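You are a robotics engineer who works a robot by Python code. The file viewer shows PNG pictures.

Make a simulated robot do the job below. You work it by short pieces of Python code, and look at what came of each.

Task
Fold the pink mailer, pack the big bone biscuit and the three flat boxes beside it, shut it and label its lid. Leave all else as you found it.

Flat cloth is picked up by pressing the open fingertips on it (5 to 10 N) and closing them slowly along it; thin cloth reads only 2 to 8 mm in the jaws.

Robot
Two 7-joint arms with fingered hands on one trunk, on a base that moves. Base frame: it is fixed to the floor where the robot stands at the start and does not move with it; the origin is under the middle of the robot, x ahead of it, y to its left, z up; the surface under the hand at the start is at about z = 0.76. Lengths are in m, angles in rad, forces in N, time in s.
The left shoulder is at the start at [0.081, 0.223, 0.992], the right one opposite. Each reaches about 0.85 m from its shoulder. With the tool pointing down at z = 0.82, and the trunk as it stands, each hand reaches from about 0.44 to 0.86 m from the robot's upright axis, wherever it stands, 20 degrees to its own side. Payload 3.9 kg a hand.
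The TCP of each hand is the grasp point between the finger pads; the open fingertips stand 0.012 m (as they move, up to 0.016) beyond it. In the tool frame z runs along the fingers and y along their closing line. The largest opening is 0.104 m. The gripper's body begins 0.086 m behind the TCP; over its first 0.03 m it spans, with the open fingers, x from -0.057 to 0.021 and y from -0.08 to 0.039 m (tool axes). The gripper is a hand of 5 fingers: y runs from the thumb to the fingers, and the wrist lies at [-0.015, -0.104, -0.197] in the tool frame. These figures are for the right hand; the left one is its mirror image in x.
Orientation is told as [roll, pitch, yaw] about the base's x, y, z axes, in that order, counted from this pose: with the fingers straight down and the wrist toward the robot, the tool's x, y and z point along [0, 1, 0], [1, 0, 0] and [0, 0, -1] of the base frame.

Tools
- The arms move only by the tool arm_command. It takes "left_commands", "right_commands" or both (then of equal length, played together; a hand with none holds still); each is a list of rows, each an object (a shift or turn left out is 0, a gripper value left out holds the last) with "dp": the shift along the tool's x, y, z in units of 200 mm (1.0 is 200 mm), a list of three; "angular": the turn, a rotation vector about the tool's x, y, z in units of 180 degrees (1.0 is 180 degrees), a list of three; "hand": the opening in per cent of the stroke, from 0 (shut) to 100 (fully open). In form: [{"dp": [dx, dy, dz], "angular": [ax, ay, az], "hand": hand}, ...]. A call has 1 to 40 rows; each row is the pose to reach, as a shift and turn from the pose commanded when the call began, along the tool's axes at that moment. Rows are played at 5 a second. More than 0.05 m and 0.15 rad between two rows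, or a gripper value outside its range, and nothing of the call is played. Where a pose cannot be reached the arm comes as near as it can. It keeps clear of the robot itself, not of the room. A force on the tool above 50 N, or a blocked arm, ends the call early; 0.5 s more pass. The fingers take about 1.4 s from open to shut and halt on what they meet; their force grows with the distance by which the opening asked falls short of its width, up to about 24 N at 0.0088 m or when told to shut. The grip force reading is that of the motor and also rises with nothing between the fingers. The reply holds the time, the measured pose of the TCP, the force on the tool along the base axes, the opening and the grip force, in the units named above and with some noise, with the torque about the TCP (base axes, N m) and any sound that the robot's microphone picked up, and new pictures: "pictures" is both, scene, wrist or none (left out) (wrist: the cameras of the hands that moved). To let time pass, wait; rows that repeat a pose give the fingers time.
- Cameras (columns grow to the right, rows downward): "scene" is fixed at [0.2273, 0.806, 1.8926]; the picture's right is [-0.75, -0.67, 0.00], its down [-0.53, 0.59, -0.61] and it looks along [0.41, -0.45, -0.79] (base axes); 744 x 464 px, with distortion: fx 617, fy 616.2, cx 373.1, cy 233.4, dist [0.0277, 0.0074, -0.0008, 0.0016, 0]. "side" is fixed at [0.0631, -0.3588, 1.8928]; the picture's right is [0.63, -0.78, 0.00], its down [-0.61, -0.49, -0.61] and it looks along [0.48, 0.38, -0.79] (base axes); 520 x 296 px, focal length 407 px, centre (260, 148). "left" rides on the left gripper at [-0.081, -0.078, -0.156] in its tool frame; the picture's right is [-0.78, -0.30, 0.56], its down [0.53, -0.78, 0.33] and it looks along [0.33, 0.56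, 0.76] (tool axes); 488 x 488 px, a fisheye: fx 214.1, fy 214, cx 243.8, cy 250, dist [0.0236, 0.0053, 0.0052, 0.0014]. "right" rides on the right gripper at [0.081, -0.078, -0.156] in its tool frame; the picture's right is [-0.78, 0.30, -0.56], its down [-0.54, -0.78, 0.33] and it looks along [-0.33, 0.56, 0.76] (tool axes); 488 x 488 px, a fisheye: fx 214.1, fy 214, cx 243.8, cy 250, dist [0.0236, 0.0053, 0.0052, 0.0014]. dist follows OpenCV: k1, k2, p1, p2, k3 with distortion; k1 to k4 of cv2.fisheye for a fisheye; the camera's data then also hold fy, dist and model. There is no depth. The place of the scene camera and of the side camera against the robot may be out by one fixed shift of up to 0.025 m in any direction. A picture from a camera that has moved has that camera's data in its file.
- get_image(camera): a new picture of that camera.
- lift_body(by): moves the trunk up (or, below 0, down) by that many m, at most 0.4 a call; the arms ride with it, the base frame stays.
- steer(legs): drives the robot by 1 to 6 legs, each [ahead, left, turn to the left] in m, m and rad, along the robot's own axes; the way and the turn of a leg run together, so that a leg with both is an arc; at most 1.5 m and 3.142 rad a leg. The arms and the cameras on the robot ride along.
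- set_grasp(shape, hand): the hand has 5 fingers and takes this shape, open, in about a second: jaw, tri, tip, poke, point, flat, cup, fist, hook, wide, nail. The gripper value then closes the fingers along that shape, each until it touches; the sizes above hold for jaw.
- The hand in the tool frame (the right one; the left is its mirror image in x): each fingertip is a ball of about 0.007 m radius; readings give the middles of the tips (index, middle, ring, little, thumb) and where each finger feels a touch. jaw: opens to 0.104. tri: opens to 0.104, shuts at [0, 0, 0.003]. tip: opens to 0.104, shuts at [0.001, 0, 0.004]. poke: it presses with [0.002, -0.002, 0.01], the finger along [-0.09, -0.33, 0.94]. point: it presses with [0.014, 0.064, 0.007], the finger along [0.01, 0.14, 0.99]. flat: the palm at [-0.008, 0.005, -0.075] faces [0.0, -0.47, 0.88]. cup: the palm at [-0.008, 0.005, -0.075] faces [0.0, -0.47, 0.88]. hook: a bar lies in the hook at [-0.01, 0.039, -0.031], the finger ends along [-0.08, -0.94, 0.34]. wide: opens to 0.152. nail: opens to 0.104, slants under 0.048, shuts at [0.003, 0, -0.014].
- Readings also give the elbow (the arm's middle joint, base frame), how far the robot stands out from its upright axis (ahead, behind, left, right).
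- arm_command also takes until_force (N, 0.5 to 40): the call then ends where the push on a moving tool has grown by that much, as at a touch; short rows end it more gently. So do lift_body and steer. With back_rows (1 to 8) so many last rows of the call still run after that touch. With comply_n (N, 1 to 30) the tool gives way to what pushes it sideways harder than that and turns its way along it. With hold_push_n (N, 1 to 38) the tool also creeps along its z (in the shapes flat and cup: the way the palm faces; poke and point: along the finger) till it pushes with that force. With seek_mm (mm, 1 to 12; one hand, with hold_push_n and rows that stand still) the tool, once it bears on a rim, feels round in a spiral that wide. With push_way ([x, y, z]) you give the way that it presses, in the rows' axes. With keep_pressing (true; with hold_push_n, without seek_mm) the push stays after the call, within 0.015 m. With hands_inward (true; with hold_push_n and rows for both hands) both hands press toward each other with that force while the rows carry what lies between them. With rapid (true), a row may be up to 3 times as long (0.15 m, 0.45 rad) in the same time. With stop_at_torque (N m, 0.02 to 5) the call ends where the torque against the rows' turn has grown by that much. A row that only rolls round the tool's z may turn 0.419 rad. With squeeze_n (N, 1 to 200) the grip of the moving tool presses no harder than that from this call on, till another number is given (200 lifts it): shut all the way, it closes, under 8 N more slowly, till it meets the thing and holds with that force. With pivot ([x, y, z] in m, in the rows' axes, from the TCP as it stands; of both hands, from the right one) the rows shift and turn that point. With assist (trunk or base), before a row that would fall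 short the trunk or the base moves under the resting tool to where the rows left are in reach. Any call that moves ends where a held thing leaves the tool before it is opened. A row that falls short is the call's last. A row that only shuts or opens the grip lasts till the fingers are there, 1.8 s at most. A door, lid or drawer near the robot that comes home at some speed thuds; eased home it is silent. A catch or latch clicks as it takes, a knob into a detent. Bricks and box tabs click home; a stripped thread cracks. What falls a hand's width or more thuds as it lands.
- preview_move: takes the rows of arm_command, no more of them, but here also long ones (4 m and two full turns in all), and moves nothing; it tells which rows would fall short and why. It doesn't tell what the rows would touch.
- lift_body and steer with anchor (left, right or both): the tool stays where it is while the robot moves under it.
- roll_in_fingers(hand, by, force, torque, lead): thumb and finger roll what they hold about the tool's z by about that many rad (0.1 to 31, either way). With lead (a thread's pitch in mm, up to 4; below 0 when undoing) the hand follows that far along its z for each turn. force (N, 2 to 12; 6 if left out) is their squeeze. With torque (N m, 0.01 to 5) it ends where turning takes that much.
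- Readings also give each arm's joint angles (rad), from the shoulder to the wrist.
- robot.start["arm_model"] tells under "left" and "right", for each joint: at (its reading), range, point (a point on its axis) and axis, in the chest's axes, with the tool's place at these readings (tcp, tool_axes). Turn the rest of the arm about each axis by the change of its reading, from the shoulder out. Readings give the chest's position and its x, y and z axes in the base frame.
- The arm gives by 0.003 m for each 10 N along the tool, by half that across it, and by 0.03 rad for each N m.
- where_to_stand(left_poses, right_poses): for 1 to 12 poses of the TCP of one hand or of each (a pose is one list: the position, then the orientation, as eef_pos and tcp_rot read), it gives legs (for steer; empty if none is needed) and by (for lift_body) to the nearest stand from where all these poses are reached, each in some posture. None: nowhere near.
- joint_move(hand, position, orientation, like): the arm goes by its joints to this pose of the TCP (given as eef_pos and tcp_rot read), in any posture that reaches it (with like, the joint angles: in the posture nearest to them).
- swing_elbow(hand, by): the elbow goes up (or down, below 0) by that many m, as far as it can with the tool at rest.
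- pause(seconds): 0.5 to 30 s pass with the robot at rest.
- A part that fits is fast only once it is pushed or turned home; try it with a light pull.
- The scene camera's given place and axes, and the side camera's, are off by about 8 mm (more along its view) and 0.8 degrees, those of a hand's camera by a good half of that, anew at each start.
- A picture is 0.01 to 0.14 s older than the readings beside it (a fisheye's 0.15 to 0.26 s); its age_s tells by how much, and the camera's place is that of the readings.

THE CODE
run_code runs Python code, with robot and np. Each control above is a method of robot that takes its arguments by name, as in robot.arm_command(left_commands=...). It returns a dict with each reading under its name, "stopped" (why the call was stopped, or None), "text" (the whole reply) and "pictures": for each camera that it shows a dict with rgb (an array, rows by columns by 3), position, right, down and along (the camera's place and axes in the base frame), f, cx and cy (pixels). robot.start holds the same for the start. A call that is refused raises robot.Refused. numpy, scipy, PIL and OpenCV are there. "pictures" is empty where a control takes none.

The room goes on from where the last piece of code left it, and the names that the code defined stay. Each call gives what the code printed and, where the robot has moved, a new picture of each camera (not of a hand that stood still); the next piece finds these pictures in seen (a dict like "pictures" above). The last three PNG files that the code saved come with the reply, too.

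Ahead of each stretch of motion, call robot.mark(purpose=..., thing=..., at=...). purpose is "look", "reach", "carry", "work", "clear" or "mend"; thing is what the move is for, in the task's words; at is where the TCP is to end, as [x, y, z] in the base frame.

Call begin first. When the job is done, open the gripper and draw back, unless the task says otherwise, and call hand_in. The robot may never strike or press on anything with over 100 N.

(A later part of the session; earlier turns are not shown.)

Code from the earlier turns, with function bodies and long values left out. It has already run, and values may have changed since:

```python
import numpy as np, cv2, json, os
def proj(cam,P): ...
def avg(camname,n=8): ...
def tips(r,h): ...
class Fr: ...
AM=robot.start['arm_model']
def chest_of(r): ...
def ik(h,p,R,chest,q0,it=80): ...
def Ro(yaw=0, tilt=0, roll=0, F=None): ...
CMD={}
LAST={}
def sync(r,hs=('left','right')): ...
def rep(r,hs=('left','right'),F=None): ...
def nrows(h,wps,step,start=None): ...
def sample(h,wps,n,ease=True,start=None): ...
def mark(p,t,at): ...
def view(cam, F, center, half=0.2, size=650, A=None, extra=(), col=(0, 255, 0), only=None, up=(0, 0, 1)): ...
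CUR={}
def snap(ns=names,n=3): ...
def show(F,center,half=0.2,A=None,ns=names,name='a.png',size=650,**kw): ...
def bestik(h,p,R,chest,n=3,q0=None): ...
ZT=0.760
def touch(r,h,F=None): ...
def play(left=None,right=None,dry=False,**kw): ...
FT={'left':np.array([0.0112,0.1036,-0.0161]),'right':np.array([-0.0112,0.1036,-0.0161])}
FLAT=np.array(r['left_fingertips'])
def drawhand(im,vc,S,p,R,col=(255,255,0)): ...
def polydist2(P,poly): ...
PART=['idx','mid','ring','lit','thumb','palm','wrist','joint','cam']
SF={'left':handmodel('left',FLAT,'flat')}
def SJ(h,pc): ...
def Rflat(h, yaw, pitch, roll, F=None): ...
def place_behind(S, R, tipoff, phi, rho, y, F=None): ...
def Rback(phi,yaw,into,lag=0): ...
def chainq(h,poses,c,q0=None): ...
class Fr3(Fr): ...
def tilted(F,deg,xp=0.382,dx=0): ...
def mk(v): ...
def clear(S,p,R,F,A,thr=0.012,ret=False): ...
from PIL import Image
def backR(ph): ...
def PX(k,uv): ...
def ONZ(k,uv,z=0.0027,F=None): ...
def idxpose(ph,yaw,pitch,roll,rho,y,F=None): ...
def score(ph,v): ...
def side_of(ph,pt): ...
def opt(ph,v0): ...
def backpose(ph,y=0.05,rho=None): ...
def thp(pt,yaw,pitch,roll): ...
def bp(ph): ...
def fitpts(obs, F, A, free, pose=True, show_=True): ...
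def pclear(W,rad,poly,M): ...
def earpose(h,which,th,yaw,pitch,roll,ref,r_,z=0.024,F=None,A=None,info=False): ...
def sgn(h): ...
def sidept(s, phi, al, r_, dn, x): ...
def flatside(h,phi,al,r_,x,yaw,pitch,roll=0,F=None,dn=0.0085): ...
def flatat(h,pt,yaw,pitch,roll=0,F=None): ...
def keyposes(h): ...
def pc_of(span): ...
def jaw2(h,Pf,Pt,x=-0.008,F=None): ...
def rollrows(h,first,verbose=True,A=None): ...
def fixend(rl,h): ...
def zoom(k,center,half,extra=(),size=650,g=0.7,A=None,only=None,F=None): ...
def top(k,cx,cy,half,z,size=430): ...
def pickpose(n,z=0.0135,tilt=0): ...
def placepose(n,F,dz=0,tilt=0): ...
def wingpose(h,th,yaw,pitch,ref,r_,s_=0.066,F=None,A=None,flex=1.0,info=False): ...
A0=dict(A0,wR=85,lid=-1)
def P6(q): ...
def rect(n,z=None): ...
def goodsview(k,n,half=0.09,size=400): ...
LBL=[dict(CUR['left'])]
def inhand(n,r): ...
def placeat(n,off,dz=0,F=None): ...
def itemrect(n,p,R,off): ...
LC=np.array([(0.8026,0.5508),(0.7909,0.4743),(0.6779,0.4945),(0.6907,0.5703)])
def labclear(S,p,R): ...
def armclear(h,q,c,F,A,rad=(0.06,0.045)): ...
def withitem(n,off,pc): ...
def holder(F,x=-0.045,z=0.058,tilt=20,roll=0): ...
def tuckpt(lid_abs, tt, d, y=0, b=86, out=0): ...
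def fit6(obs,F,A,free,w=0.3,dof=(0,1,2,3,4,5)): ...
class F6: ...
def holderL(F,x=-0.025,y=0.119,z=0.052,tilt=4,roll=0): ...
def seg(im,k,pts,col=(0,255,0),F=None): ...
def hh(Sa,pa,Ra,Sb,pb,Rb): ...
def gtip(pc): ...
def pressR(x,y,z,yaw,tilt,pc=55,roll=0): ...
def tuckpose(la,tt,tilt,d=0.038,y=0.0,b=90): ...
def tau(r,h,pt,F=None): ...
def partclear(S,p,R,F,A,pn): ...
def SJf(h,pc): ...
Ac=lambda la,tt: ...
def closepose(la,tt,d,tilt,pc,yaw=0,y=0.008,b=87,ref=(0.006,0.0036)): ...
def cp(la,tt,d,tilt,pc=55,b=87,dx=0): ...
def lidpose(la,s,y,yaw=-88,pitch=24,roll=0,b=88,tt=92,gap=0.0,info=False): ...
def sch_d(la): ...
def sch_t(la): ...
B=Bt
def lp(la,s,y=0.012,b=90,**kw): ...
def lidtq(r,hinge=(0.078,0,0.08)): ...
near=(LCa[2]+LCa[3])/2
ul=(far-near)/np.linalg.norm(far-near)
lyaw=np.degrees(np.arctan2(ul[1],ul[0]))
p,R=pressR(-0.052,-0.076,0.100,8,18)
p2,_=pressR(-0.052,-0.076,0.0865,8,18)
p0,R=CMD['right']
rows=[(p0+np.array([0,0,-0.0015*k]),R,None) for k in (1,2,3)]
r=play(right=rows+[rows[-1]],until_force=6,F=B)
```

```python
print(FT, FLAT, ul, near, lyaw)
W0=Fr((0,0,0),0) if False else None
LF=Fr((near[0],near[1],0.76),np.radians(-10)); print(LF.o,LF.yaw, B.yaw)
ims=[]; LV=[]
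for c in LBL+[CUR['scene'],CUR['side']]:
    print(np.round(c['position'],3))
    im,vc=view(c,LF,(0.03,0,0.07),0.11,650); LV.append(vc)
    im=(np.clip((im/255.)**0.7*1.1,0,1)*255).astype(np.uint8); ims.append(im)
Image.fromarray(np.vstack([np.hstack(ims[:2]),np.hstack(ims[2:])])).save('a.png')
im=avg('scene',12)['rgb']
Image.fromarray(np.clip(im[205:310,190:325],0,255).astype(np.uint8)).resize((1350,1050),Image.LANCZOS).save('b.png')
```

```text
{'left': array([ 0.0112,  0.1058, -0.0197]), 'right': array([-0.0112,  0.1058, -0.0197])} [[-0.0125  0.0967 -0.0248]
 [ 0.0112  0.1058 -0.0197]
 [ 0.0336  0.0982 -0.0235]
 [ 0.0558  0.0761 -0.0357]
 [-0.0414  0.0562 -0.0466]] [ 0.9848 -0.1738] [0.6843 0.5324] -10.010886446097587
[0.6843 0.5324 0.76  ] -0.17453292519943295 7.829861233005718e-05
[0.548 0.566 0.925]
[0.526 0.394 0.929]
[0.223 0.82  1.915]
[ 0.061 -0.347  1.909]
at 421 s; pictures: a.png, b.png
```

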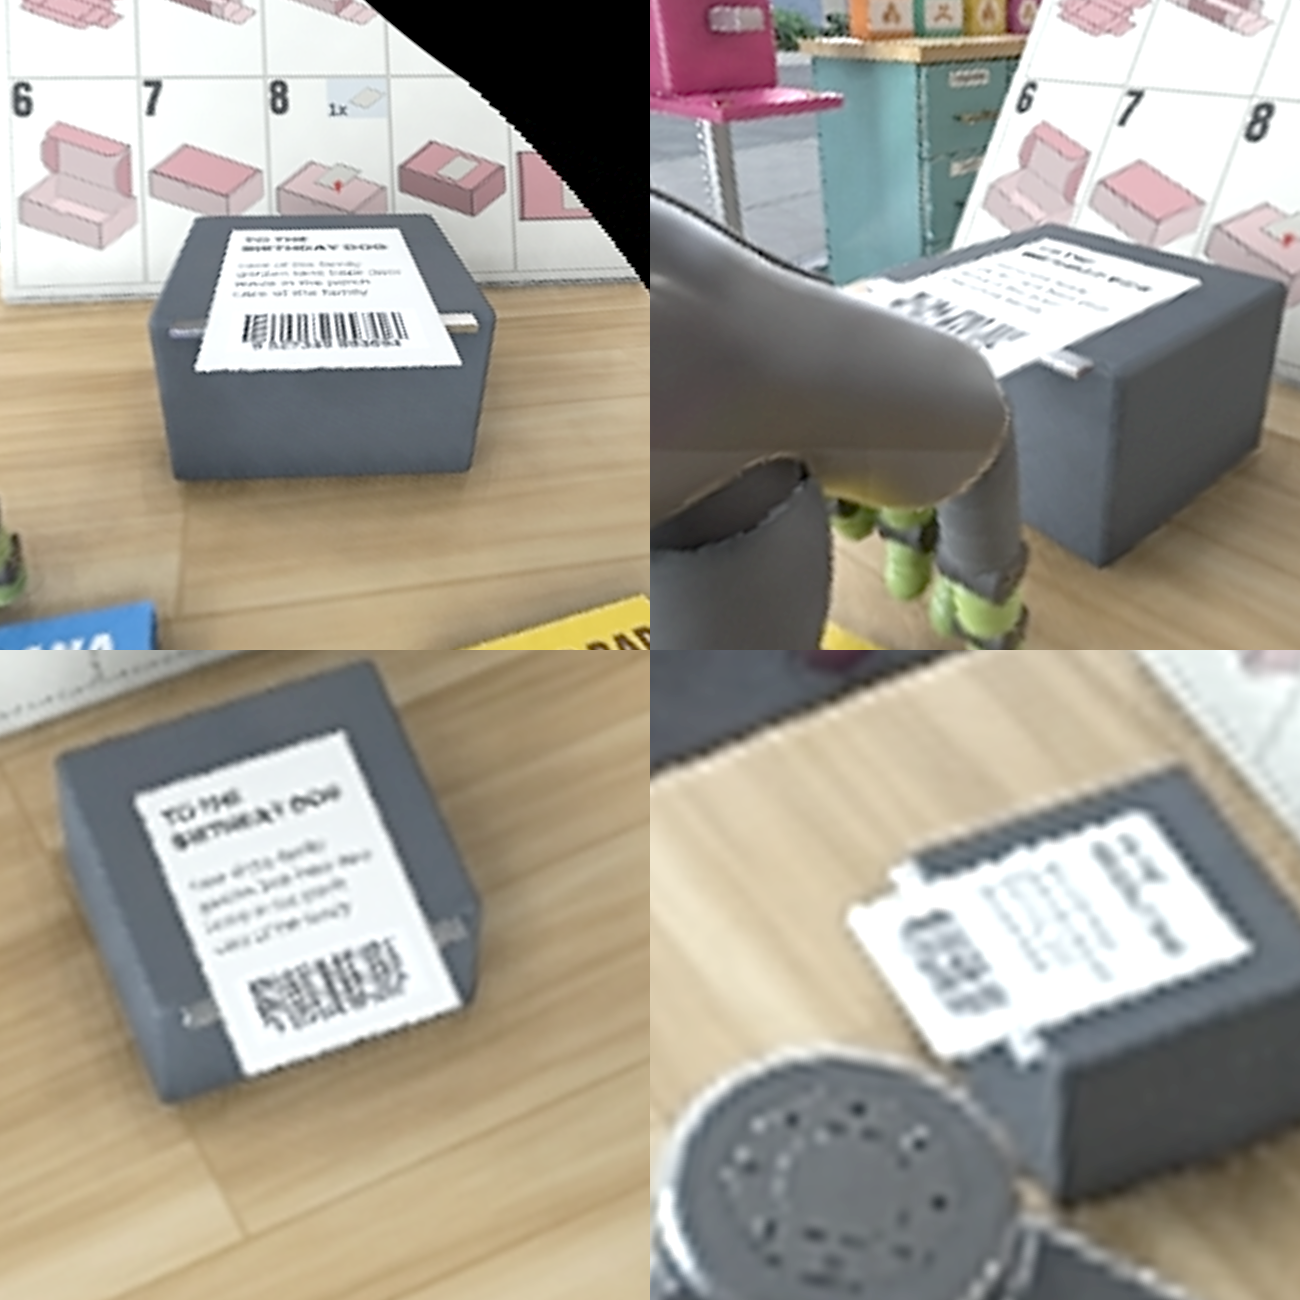

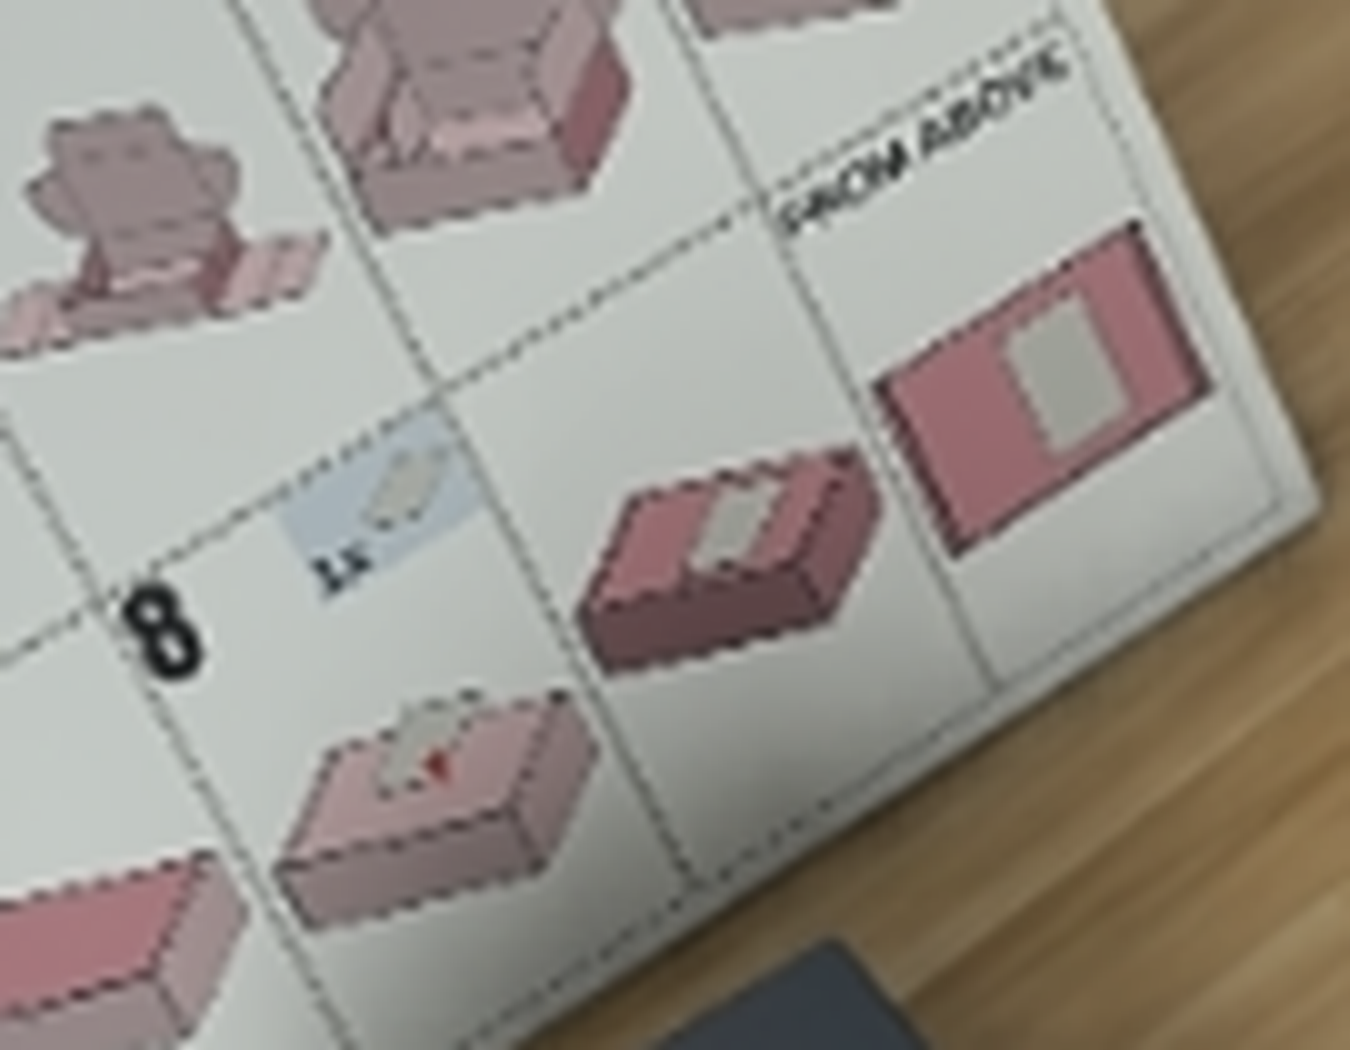

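```python
r=LAST['r']; cc=chest_of(r)
print(r['left_elbow'], AM['left']['range'])
for t in (50,55,60,65,70):
    R=Ro(-10,t); p=np.array([*(near+0.012*ul),0.838])
    b=bestik('left',p,R,cc,3,q0=r['left_joint angles']); 
    R2=Ro(0,t,F=B); p2=B.w((-0.044,-0.02,0.097)); b2=bestik('left',p2,R2,cc,3,q0=r['left_joint angles'])
    print(t,'pick',round(b[0],4),b[1].round(2),round(b[2],2),np.round(b[3][3],3),np.round(b[3][5],3),'| place',round(b2[0],4),b2[1].round(2),round(b2[2],2),np.round(b2[3][3],3),np.round(b2[3][5],3))
    S=SJ('left',30); W=S[:,:3]@R.T+p; i=(W[:,2]-S[:,3]).argmin(); print('   lowest',PART[int(S[i,4])],W[i].round(3),round(W[i,2]-S[i,3]-ZT,3))
    print('   ',clear(SJ('left',0),p2,R2,B,dict(A0,**{}),0.03) if False else '')
print(A0)
```

```text
[0.4996, 0.3121, 1.0155] [[-1.15192, 2.96706], [-0.40143, 2.56563], [-2.56563, 2.56563], [0.03491, 2.51327], [-2.86234, 2.86234], [-2.00713, 2.00713], [-3.00197, 3.00197]]
50 pick 0.0 [ 2.7   2.15 -2.12  1.36  2.35 -0.55 -1.24] 0.27 [0.206 0.464 0.857] [0.484 0.583 0.885] | place 0.0 [ 0.72 -0.19 -0.97  1.94 -1.14 -1.6   0.82] 0.21 [0.323 0.04  0.711] [ 0.331 -0.194  0.904]
   lowest thumb [0.683 0.533 0.818] 0.05
    
55 pick 0.0 [ 2.8   2.21 -2.15  1.35  2.42 -0.57 -1.37] 0.17 [0.209 0.454 0.835] [0.481 0.584 0.866] | place 0.0 [ 0.71 -0.15 -1.    1.92 -1.21 -1.55  0.88] 0.25 [0.322 0.051 0.706] [ 0.328 -0.194  0.885]
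   lowest thumb [0.664 0.536 0.817] 0.048
    
60 pick 0.0 [ 2.89  2.25 -2.17  1.32  2.5  -0.61 -1.5 ] 0.08 [0.213 0.442 0.816] [0.479 0.584 0.846] | place 0.0 [ 0.69 -0.12 -1.03  1.9  -1.29 -1.51  0.95] 0.28 [0.322 0.062 0.703] [ 0.326 -0.194  0.865]
   lowest joint [0.479 0.584 0.846] 0.03
    
65 pick 0.0 [ 2.97  2.3  -2.18  1.29  2.57 -0.65 -1.62] 0.0 [0.219 0.431 0.799] [0.479 0.584 0.827] | place 0.0 [ 0.69 -0.09 -1.06  1.87 -1.37 -1.48  1.01] 0.31 [0.324 0.072 0.7  ] [ 0.326 -0.194  0.846]
   lowest joint [0.48  0.584 0.827] 0.011
    
70 pick 0.0 [ 1.2   1.75 -1.84  1.25  1.49  1.18  0.42] 0.73 [0.279 0.483 1.01 ] [0.481 0.584 0.807] | place 0.0 [ 0.68 -0.06 -1.08  1.84 -1.45 -1.45  1.09] 0.34 [0.326 0.081 0.698] [ 0.328 -0.194  0.826]
   lowest joint [0.481 0.583 0.808] -0.008
    
{'f': 84, 'b': 87, 'lid': 2, 'beL': 90, 'feL': 90, 'oL': 90, 'iL': 180, 'beR': 90, 'feR': 90, 'oR': 90, 'iR': 180, 'wR': 85, 'wL': 90, 't': 74}
at 421 s; pictures: none, as the robot has not moved
```

```python
sync(LAST['r'],('left',))
p0,Rl0=CMD['left']
TL=57
Rp=Ro(-10,TL); pP=np.array([*(near+0.012*ul),0.838]); U=np.array([*ul,0])
pH=pP-0.075*U+np.array([0,0,0.035])
wps=[(p0+np.array([0,0.012,0.045]),Ro(-83,20)),
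     (p0+np.array([0.02,0.12,0.10]),Ro(-70,30)),
     (np.array([0.62,0.28,0.92]),Ro(-38,47)),
     (pH,Rp)]
n=nrows('left',wps,0.045); print(n)
rowsL=sample('left',wps,n)
play(left=rowsL,dry=True)
q=np.array(LAST['r']['left_joint angles'])
for w in rowsL:
    q,ep,er,pts=ik('left',w[0],w[1],cc,q,it=15); print(w[0].round(3),q.round(2),round(ep,4),pts[3].round(2),clear(SF['left'],w[0],w[1],B,dict(A0,lid=93,b=87),0.03))
play(left=rowsL+[(pP,Rp,None)],dry=True)
```

```text
19
PREVIEW 19 rows: every row is in reach
left fingertips at the last pose, as now bent (base frame): [[0.654, 0.526, 0.965], [0.667, 0.546, 0.973], [0.663, 0.569, 0.969], [0.645, 0.595, 0.957], [0.609, 0.504, 0.947]]
[ 0.591 -0.128  0.825] [ 1.94  0.9  -1.76  1.88  1.85 -0.5  -0.3 ] 0.0 [0.49 0.32 1.01] lid:mid+29
[ 0.592 -0.111  0.856] [ 1.95  0.98 -1.7   1.93  1.84 -0.52 -0.25] 0.0 [0.48 0.34 1.01] 
[ 0.599 -0.077  0.879] [ 1.94  1.11 -1.64  2.    1.83 -0.51 -0.22] 0.0 [0.45 0.38 1.01] 
[ 0.608 -0.035  0.894] [ 1.91  1.25 -1.58  2.04  1.87 -0.5  -0.27] 0.0 [0.42 0.41 1.  ] 
[0.612 0.005 0.902] [ 1.87  1.39 -1.53  2.09  1.91 -0.47 -0.32] 0.0 [0.38 0.44 1.  ] 
[0.614 0.044 0.906] [ 1.84  1.52 -1.51  2.13  1.96 -0.44 -0.38] 0.0 [0.35 0.46 0.99] 
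[0.615 0.084 0.911] [ 1.83  1.65 -1.5   2.15  2.06 -0.4  -0.5 ] 0.0 [0.31 0.48 0.99] 
[0.617 0.125 0.914] [ 1.86  1.77 -1.55  2.15  2.2  -0.38 -0.65] 0.0 [0.27 0.49 0.99] 
[0.618 0.167 0.917] [ 1.96  1.88 -1.65  2.14  2.3  -0.39 -0.78] 0.0 [0.24 0.49 0.98] 
[0.619 0.208 0.919] [ 2.09  1.98 -1.74  2.11  2.34 -0.43 -0.84] 0.0 [0.21 0.49 0.96] 
[0.62 0.25 0.92] [ 2.21  2.07 -1.81  2.07  2.33 -0.48 -0.87] 0.0 [0.18 0.49 0.93] 
[0.62 0.29 0.92] [ 2.31  2.15 -1.84  2.02  2.31 -0.53 -0.89] 0.0 [0.16 0.48 0.91] 
[0.621 0.331 0.918] [ 2.37  2.22 -1.85  1.97  2.29 -0.57 -0.92] 0.0 [0.15 0.47 0.89] 
[0.621 0.371 0.913] [ 2.43  2.26 -1.86  1.9   2.28 -0.6  -0.96] 0.0 [0.15 0.47 0.87] 
[0.622 0.411 0.906] [ 2.49  2.3  -1.86  1.83  2.28 -0.63 -1.01] 0.0 [0.14 0.46 0.86] 
[0.622 0.451 0.898] [ 2.54  2.33 -1.87  1.74  2.29 -0.65 -1.07] 0.0 [0.14 0.45 0.85] 
[0.622 0.491 0.888] [ 2.59  2.35 -1.88  1.65  2.3  -0.66 -1.14] 0.0 [0.14 0.45 0.84] 
[0.622 0.525 0.878] [ 2.63  2.35 -1.88  1.56  2.32 -0.67 -1.2 ] 0.0 [0.15 0.45 0.83] 
[0.622 0.543 0.873] [ 2.66  2.35 -1.88  1.51  2.34 -0.68 -1.24] 0.0 [0.15 0.44 0.83] 
PREVIEW 20 rows: every row is in reach
left fingertips at the last pose, as now bent (base frame): [[0.728, 0.513, 0.93], [0.741, 0.533, 0.938], [0.737, 0.556, 0.934], [0.719, 0.581, 0.922], [0.683, 0.49, 0.912]]
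at 421 s; pictures: scene, side
```

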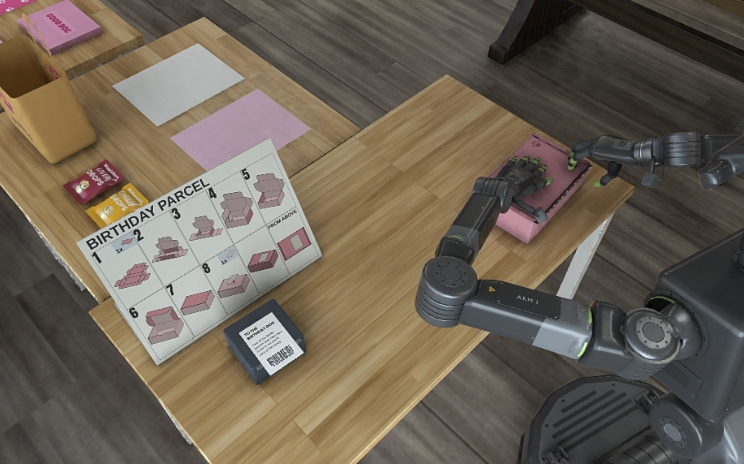

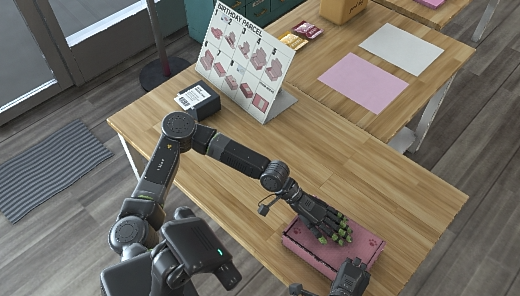

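```python
mark('reach','label',pH)
r=play(left=rowsL,F=B)
print(r['left_elbow'], touch(r,'right'))
if not r['stopped']:
    r=robot.set_grasp(shape='jaw',hand='left'); LAST['r']=r; rep(r,F=B); print(tips(r,'left').round(3))
snap(); show(LF,(0.02,0,0.07),{'scene':0.15,'side':0.15,'left':0.11,'right':0.15})
```

```text
t 426.0 stopped: None
  left w [0.6271 0.544  0.8743] ('B', array([0.0338, 0.7328, 0.1143])) rpy [  0.3 -57.1 -10.5] F [0.2, 0.2, -0.4] M [-0.01, -0.01, -0.01] gap 0.0002 gf 0.0 q [2.628, 2.337, -1.88, 1.51, 2.374, -0.667, -1.255]
  right w [ 0.5079 -0.2752  0.8357] ('B', array([-0.0854, -0.0864,  0.0757])) rpy [ -0.1 -18.7   7.9] F [0.9, -2.3, 5.7] M [-0.04, -0.25, -0.1] gap 0.0568 gf 0.1 q [1.499, 0.871, -1.176, 2.285, 0.737, -1.185, 0.944]
   right_touch : [None, [-0.011, 0.0359, 0.0123], None, None, None]
   left joints allow a turn about the tool's z of : [2.269, -1.047]
[0.1554, 0.4449, 0.8273] [None, [-0.0463, -0.0921, 0.0756], None, None, None]
t 426.9 stopped: None
  left w [0.6272 0.5436 0.8741] ('B', array([0.0339, 0.7324, 0.1141])) rpy [  0.3 -57.1 -10.6] F [0.7, -0.1, -0.1] M [0.01, -0.02, -0.03] gap 0.0988 gf 0.0 q [2.63, 2.339, -1.88, 1.51, 2.372, -0.665, -1.255]
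  right w [ 0.508  -0.2755  0.8357] ('B', array([-0.0853, -0.0867,  0.0757])) rpy [ -0.1 -18.7   7.9] F [2.1, -2.5, 6.2] M [-0.03, -0.19, -0.08] gap 0.0569 gf 0.1 q [1.499, 0.871, -1.176, 2.285, 0.737, -1.187, 0.944]
   right_touch : [None, [-0.0101, 0.036, 0.0119], None, None, None]
[[0.659 0.532 0.92 ]
 [0.665 0.548 0.923]
 [0.665 0.565 0.93 ]
 [0.65  0.585 0.936]
 [0.6   0.538 0.828]]
at 427 s; pictures: scene, left, side, a.png
```

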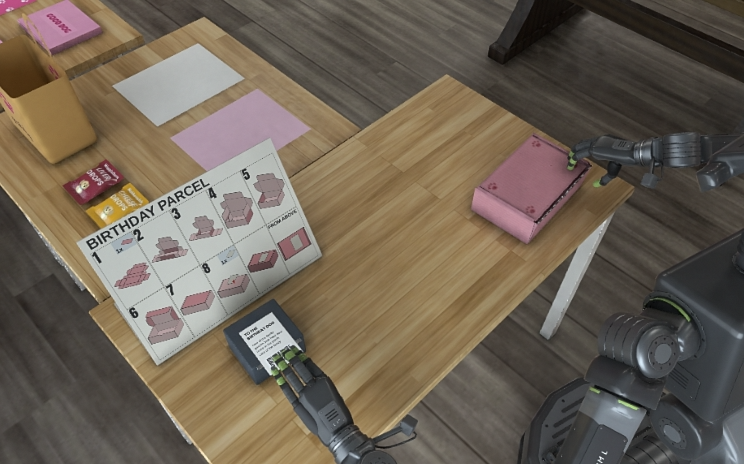

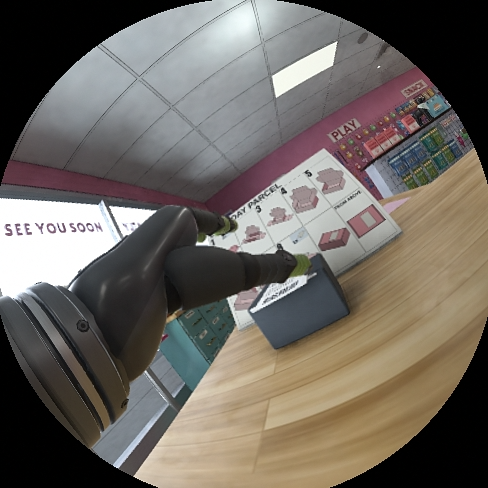

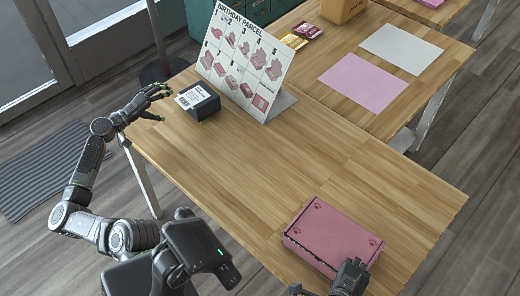

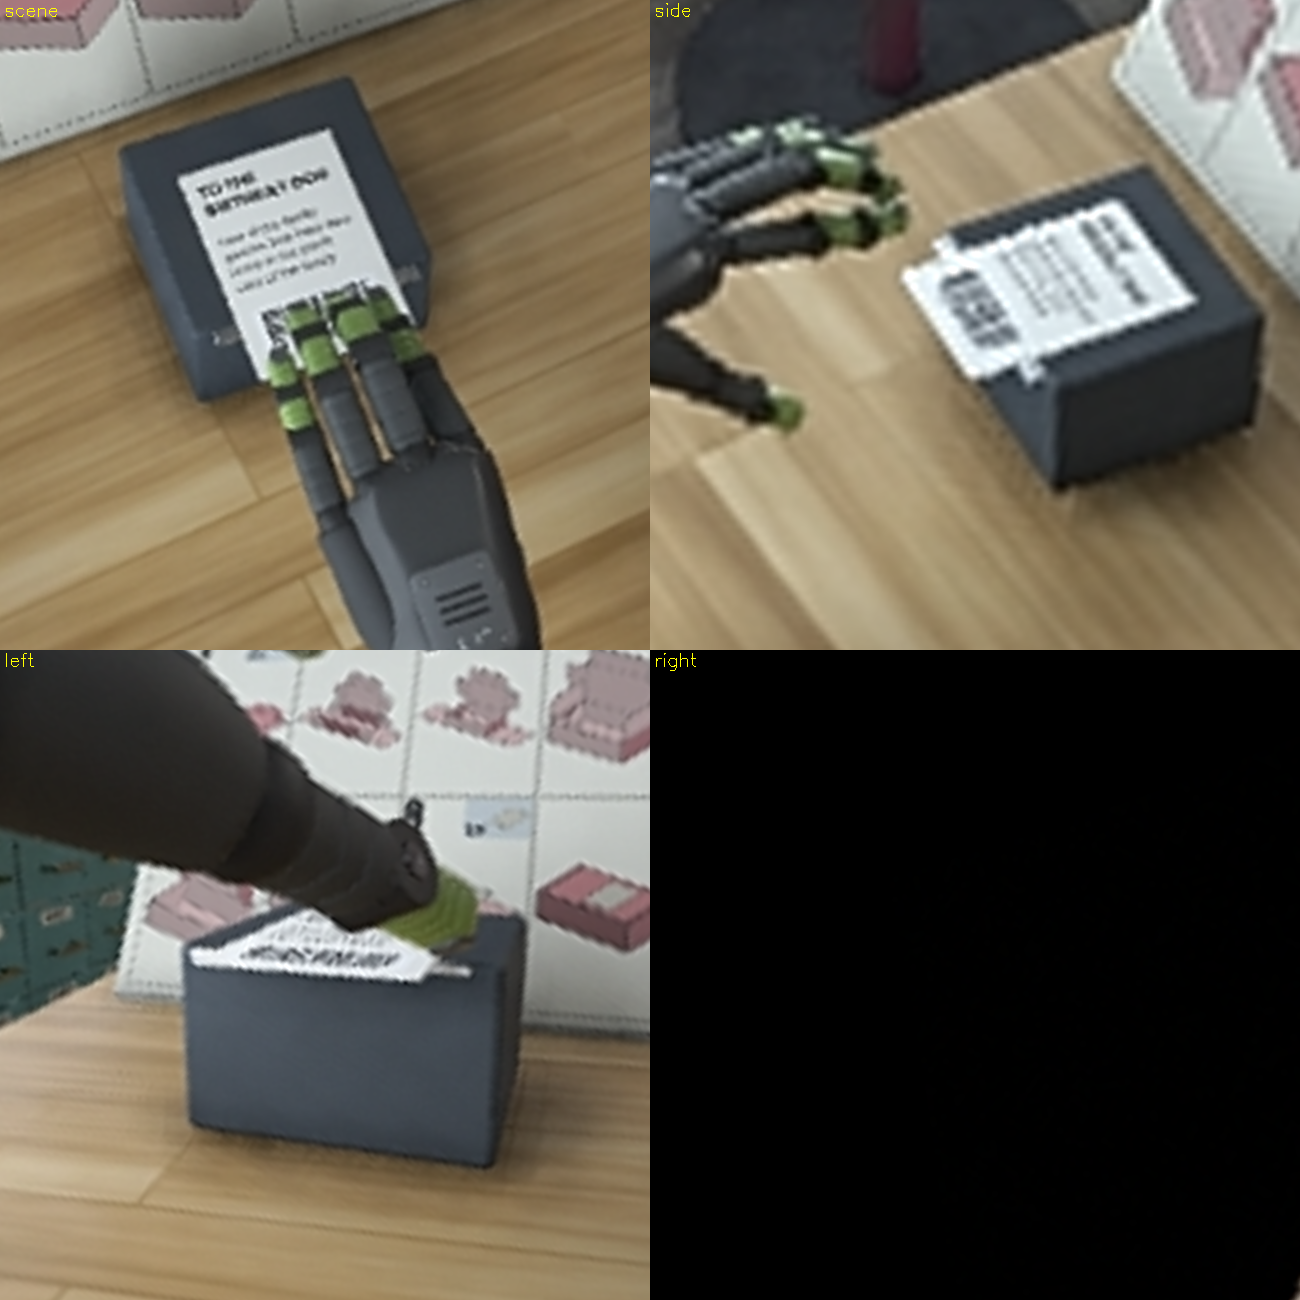

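```python
LC3=np.c_[LC,np.full(4,0.838)]
LV=[]; ims=[]
for c in [LBL[0],CUR['left'],CUR['side'],CUR['scene']]:
    im,vc=view(c,LF,(0.015,0,0.07),0.075,650); LV.append(vc)
    im=np.ascontiguousarray((np.clip((im/255.)**0.8,0,1)*255).astype(np.uint8))
    for p in LC3:
        q=proj(vc,p); cv2.drawMarker(im,(int(round(q[0])),int(round(q[1]))),(255,0,0),cv2.MARKER_CROSS,11,1)
    ims.append(im)
Image.fromarray(np.vstack([np.hstack(ims[:2]),np.hstack(ims[2:])])).save('a.png')
print(CUR['left']['position'])
```

```text
[0.4458 0.494  0.8916]
at 427 s; pictures: a.png
```

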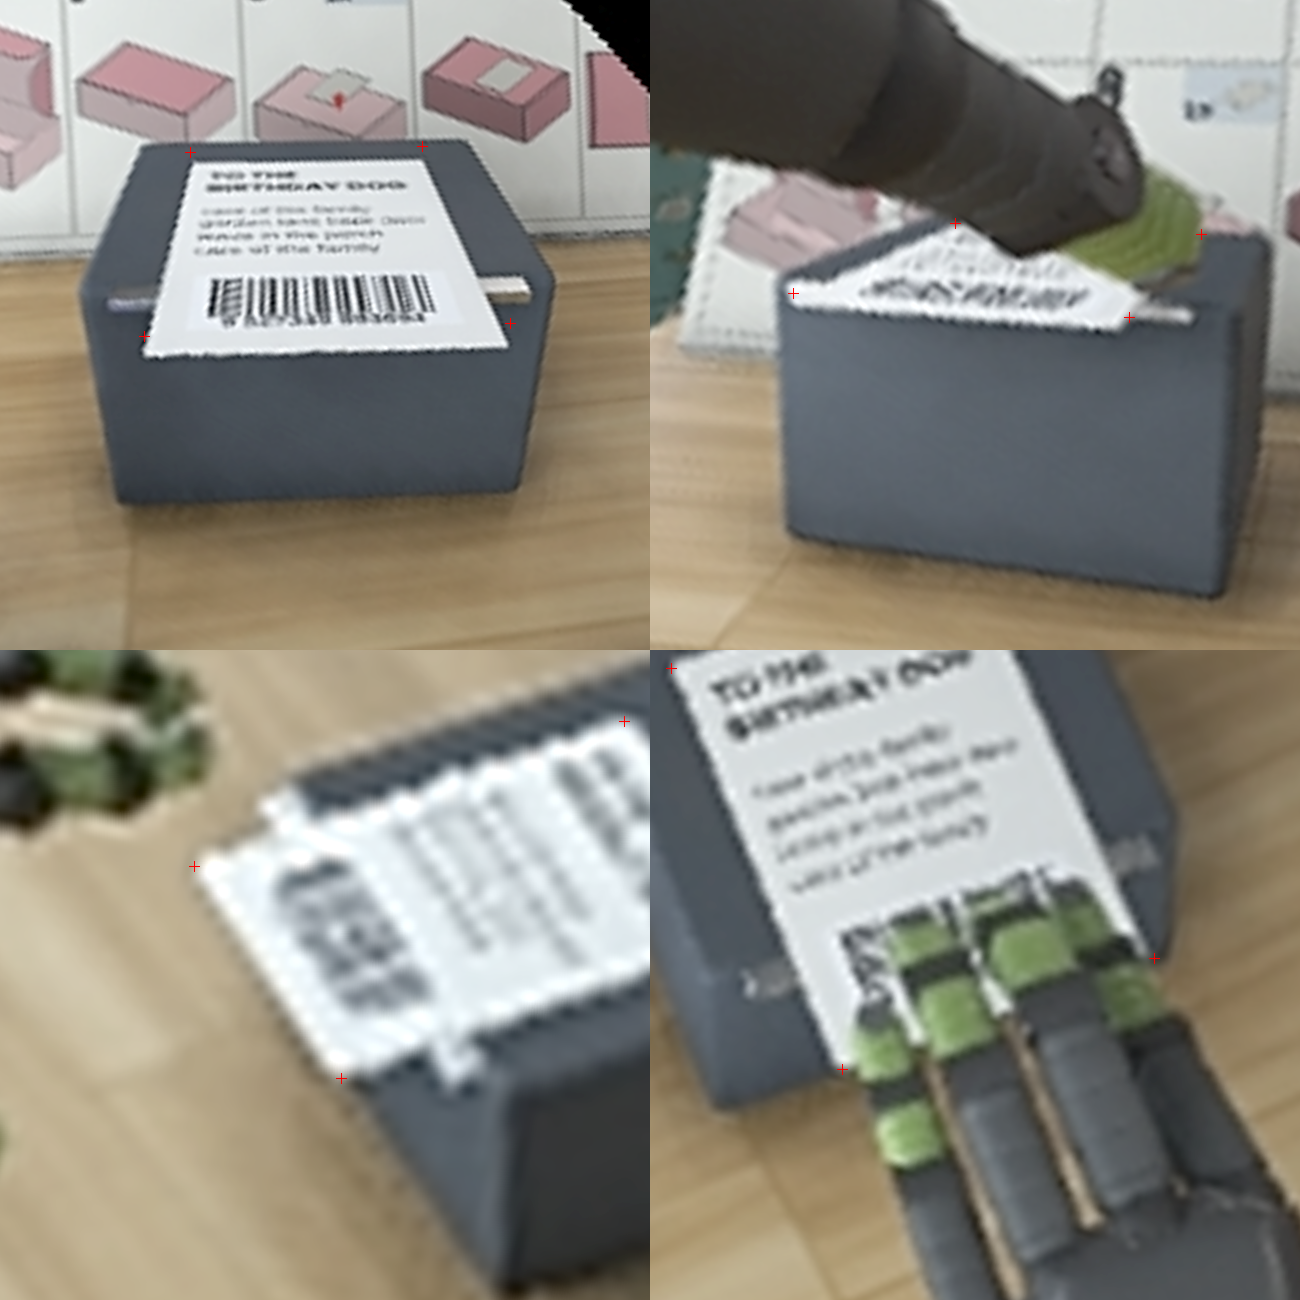

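```python
def tri_(obs,w=None):
    A_=np.zeros((3,3)); b_=np.zeros(3); rays=[]
    for i,(u,v) in obs:
        vc=LV[i]; d=vc['along']+vc['right']*(u-vc['cx'])/vc['f']+vc['down']*(v-vc['cy'])/vc['f']; d/=np.linalg.norm(d)
        ww=1.0 if i<2 else 0.4
        M=(np.eye(3)-np.outer(d,d)); A_+=ww*M; b_+=ww*M@vc['position']; rays.append((M,vc['position']))
    p=np.linalg.solve(A_,b_); return LF.l(p).round(4),[round(np.linalg.norm(M@(p-o))*1000,1) for M,o in rays]
print('NL',tri_([(0,(143,357)),(1,(135,304)),(2,(192,218)),(3,(193,422))]))
print('NR',tri_([(0,(509,346)),(1,(470,330)),(2,(343,428)),(3,(502,307))]))
print('bar R',tri_([(0,(529,290)),(1,(542,316)),(2,(455,432)),(3,(505,205))]))
print('bot L',tri_([(0,(118,504)),(1,(137,535)),(3,(68,462))]))
print('bot R',tri_([(0,(518,490)),(1,(572,596)),(2,(500,640)),(3,(518,305))]))
print('FR',tri_([(0,(423,160)),(1,(551,240))]),'FL',tri_([(0,(193,162)),(2,(623,72)),(3,(22,18))]))
```

```text
NL (array([-0.0012,  0.0393,  0.0752]), [np.float64(1.5), np.float64(0.9), np.float64(1.6), np.float64(1.8)])
NR (array([ 0.0001, -0.0376,  0.0746]), [np.float64(2.0), np.float64(1.1), np.float64(2.1), np.float64(2.3)])
bar R (array([ 0.0244, -0.0489,  0.0736]), [np.float64(1.4), np.float64(0.7), np.float64(1.4), np.float64(2.6)])
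bot L (array([0.0329, 0.0597, 0.0015]), [np.float64(1.3), np.float64(0.7), np.float64(2.7)])
bot R (array([ 0.0316, -0.0574,  0.0032]), [np.float64(2.5), np.float64(0.4), np.float64(5.2), np.float64(3.1)])
FR (array([ 0.1096, -0.0388,  0.0761]), [np.float64(1.2), np.float64(1.2)]) FL (array([0.1138, 0.0385, 0.0752]), [np.float64(0.8), np.float64(1.9), np.float64(0.9)])
at 427 s; pictures: none, as the robot has not moved
```

```python
sync(LAST['r'],('left',))
Rp=Ro(-10.3,57); pP=LF.w((0.012,0.0005,0.0775))
wps=[(LF.w((-0.040,0.0005,0.092)),Rp,30),(LF.w((-0.018,0.0005,0.080)),Rp,25),(pP,Rp,25)]
rows=sample('left',wps,7); rows=[(p,R,h) for (p,R,_),h in zip(rows,[70,50,35,28,25,25,25])]
for w in rows: print(LF.l(w[0]).round(4),w[2])
mark('reach','label',pP)
r=play(left=rows,F=LF)
print(LF.l(tips(r,'left')).round(4))
snap(); show(LF,(0.015,0,0.07),{'scene':0.1,'side':0.1,'left':0.07},ns=('scene','side','left'))
```

```text
[-0.0535  0.0009  0.1065] 70
[-0.0443  0.0006  0.0957] 50
[-0.0333  0.0005  0.087 ] 35
[-0.0204  0.0005  0.0805] 28
[-0.0069  0.0005  0.0785] 25
[0.0053 0.0005 0.0776] 25
[0.012  0.0005 0.0775] 25
t 428.9 stopped: None
  left w [0.6944 0.5301 0.8377] ('B', array([ 0.0103, -0.0005,  0.0777])) rpy [  0.3 -57.1 -10.6] F [0.0, 0.4, -0.4] M [0.0, 0.0, -0.02] gap 0.0272 gf 0.0 q [2.857, 2.248, -2.121, 1.361, 2.365, -0.611, -1.36]
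  right w [ 0.5084 -0.2752  0.836 ] ('B', array([-0.033 , -0.8259,  0.076 ])) rpy [ -0.1 -18.7   7.9] F [1.4, -1.6, 5.5] M [-0.03, -0.26, -0.02] gap 0.0569 gf 0.1 q [1.499, 0.871, -1.176, 2.285, 0.737, -1.185, 0.944]
   right_touch : [None, [-0.0111, 0.0347, 0.0115], None, None, None]
   left joints allow a turn about the tool's z of : [1.92, -1.047]
[[ 0.0247 -0.0073  0.0929]
 [ 0.0254  0.0096  0.092 ]
 [ 0.0222  0.0262  0.0954]
 [ 0.013   0.0423  0.104 ]
 [ 0.0014 -0.      0.0606]]
at 429 s; pictures: scene, left, side, a.png
```

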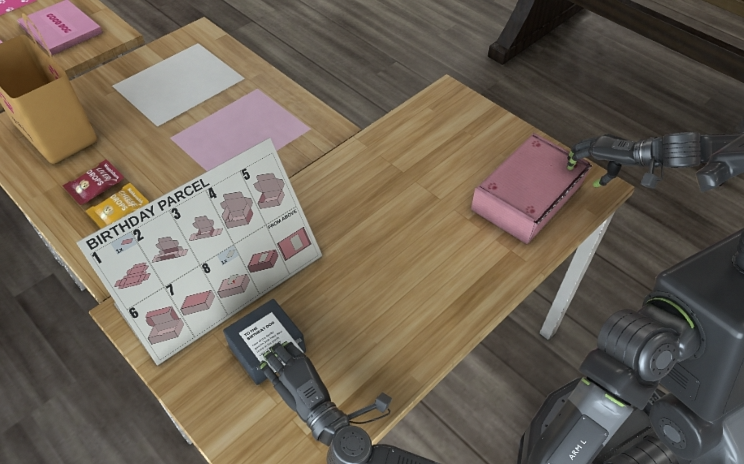

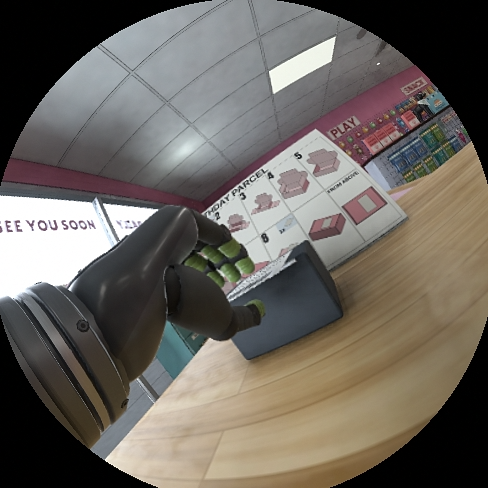

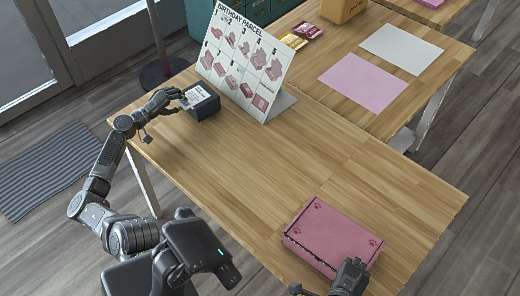

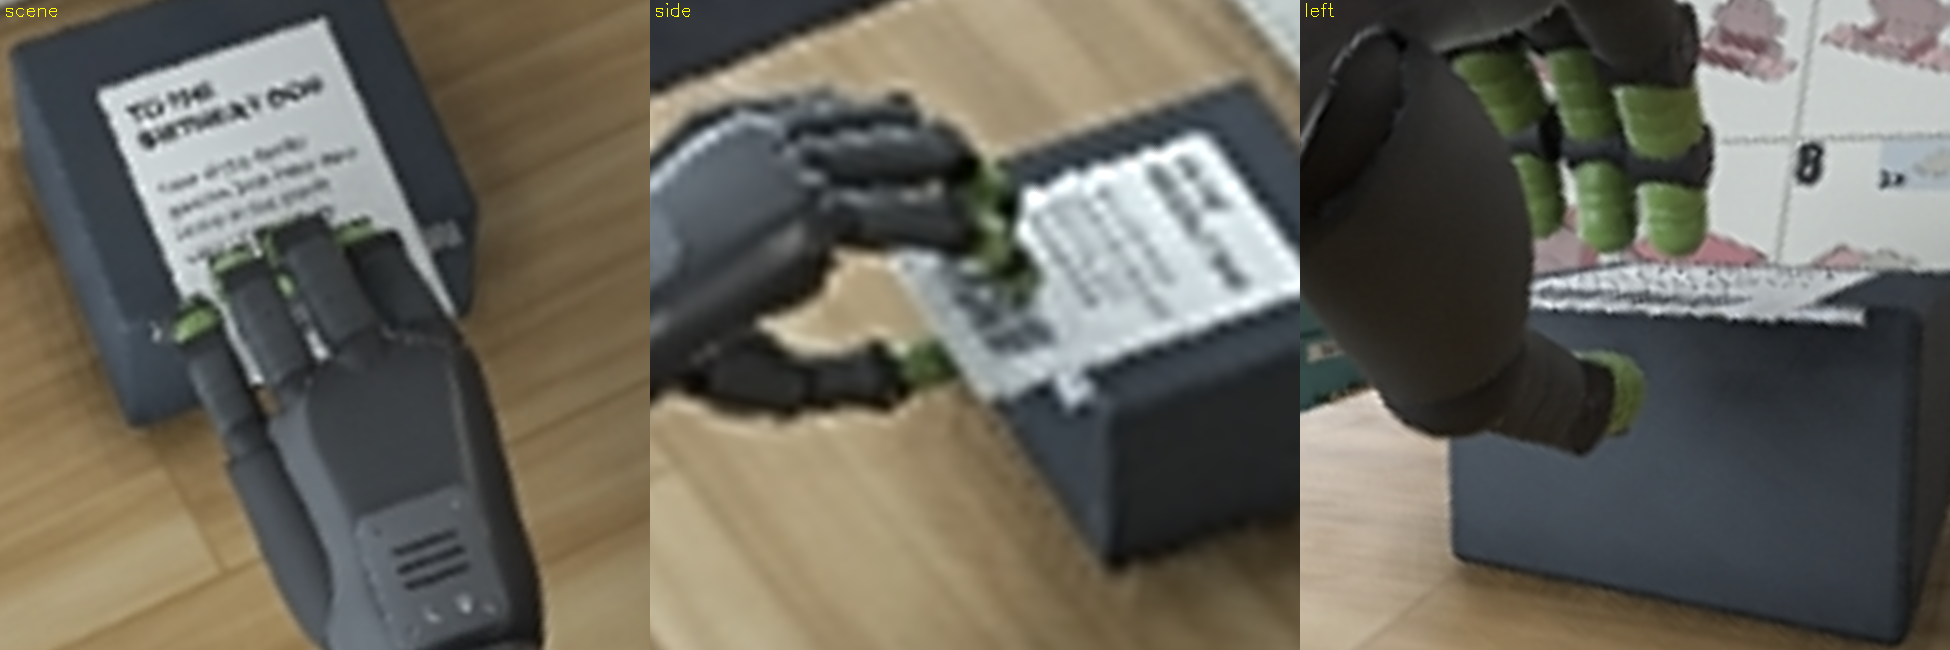

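```python
pP2=LF.w((0.013,0.0,0.078))
mark('reach','label',pP2)
r=play(left=[(pP2,Rp,12),(pP2,Rp,4),(pP2,Rp,0),(pP2,Rp,0)],F=LF,squeeze_n=8)
print(LF.l(tips(r,'left')).round(4),touch(r,'left',LF))
snap(); show(LF,(0.02,0,0.07),{'scene':0.1,'side':0.1,'left':0.07},ns=('scene','side','left'))
```

```text
t 432.0 stopped: None
  left w [0.6948 0.529  0.8383] ('B', array([ 0.0109, -0.0015,  0.0783])) rpy [  0.3 -57.2 -10.7] F [0.2, 0.7, 1.6] M [0.01, -0.11, 0.02] gap 0.0053 gf 8.3 q [2.864, 2.25, -2.126, 1.363, 2.365, -0.609, -1.363]
  right w [ 0.5089 -0.2744  0.836 ] ('B', array([-0.0326, -0.825 ,  0.076 ])) rpy [ -0.1 -18.8   7.7] F [2.8, -1.1, 6.3] M [-0.04, -0.2, -0.05] gap 0.0566 gf 0.1 q [1.499, 0.871, -1.176, 2.285, 0.737, -1.185, 0.944]
   left_mean force : [0.0, 0.19, 0.85]
   left_touch : [[-0.0061, 0.0031, 0.0062], [0.0101, 0.0043, 0.0086], [0.0291, 0.001, 0.0047], None, [-0.0006, -0.0072, -0.009]]
   right_mean force : [1.48, -1.0, 6.12]
   right_touch : [None, [-0.0111, 0.0347, 0.0114], None, None, None]
   left joints allow a turn about the tool's z of : [1.92, -1.047]
[[ 0.0173 -0.0079  0.0818]
 [ 0.0179  0.0098  0.0833]
 [ 0.0134  0.0267  0.0823]
 [ 0.0042  0.0414  0.0897]
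 [ 0.0085 -0.003   0.0702]] [[0.0178, -0.0077, 0.0775], [0.0206, 0.0085, 0.0773], [0.0156, 0.0276, 0.0767], None, [-0.0005, -0.002, 0.0771]]
at 432 s; pictures: scene, left, side, a.png
```

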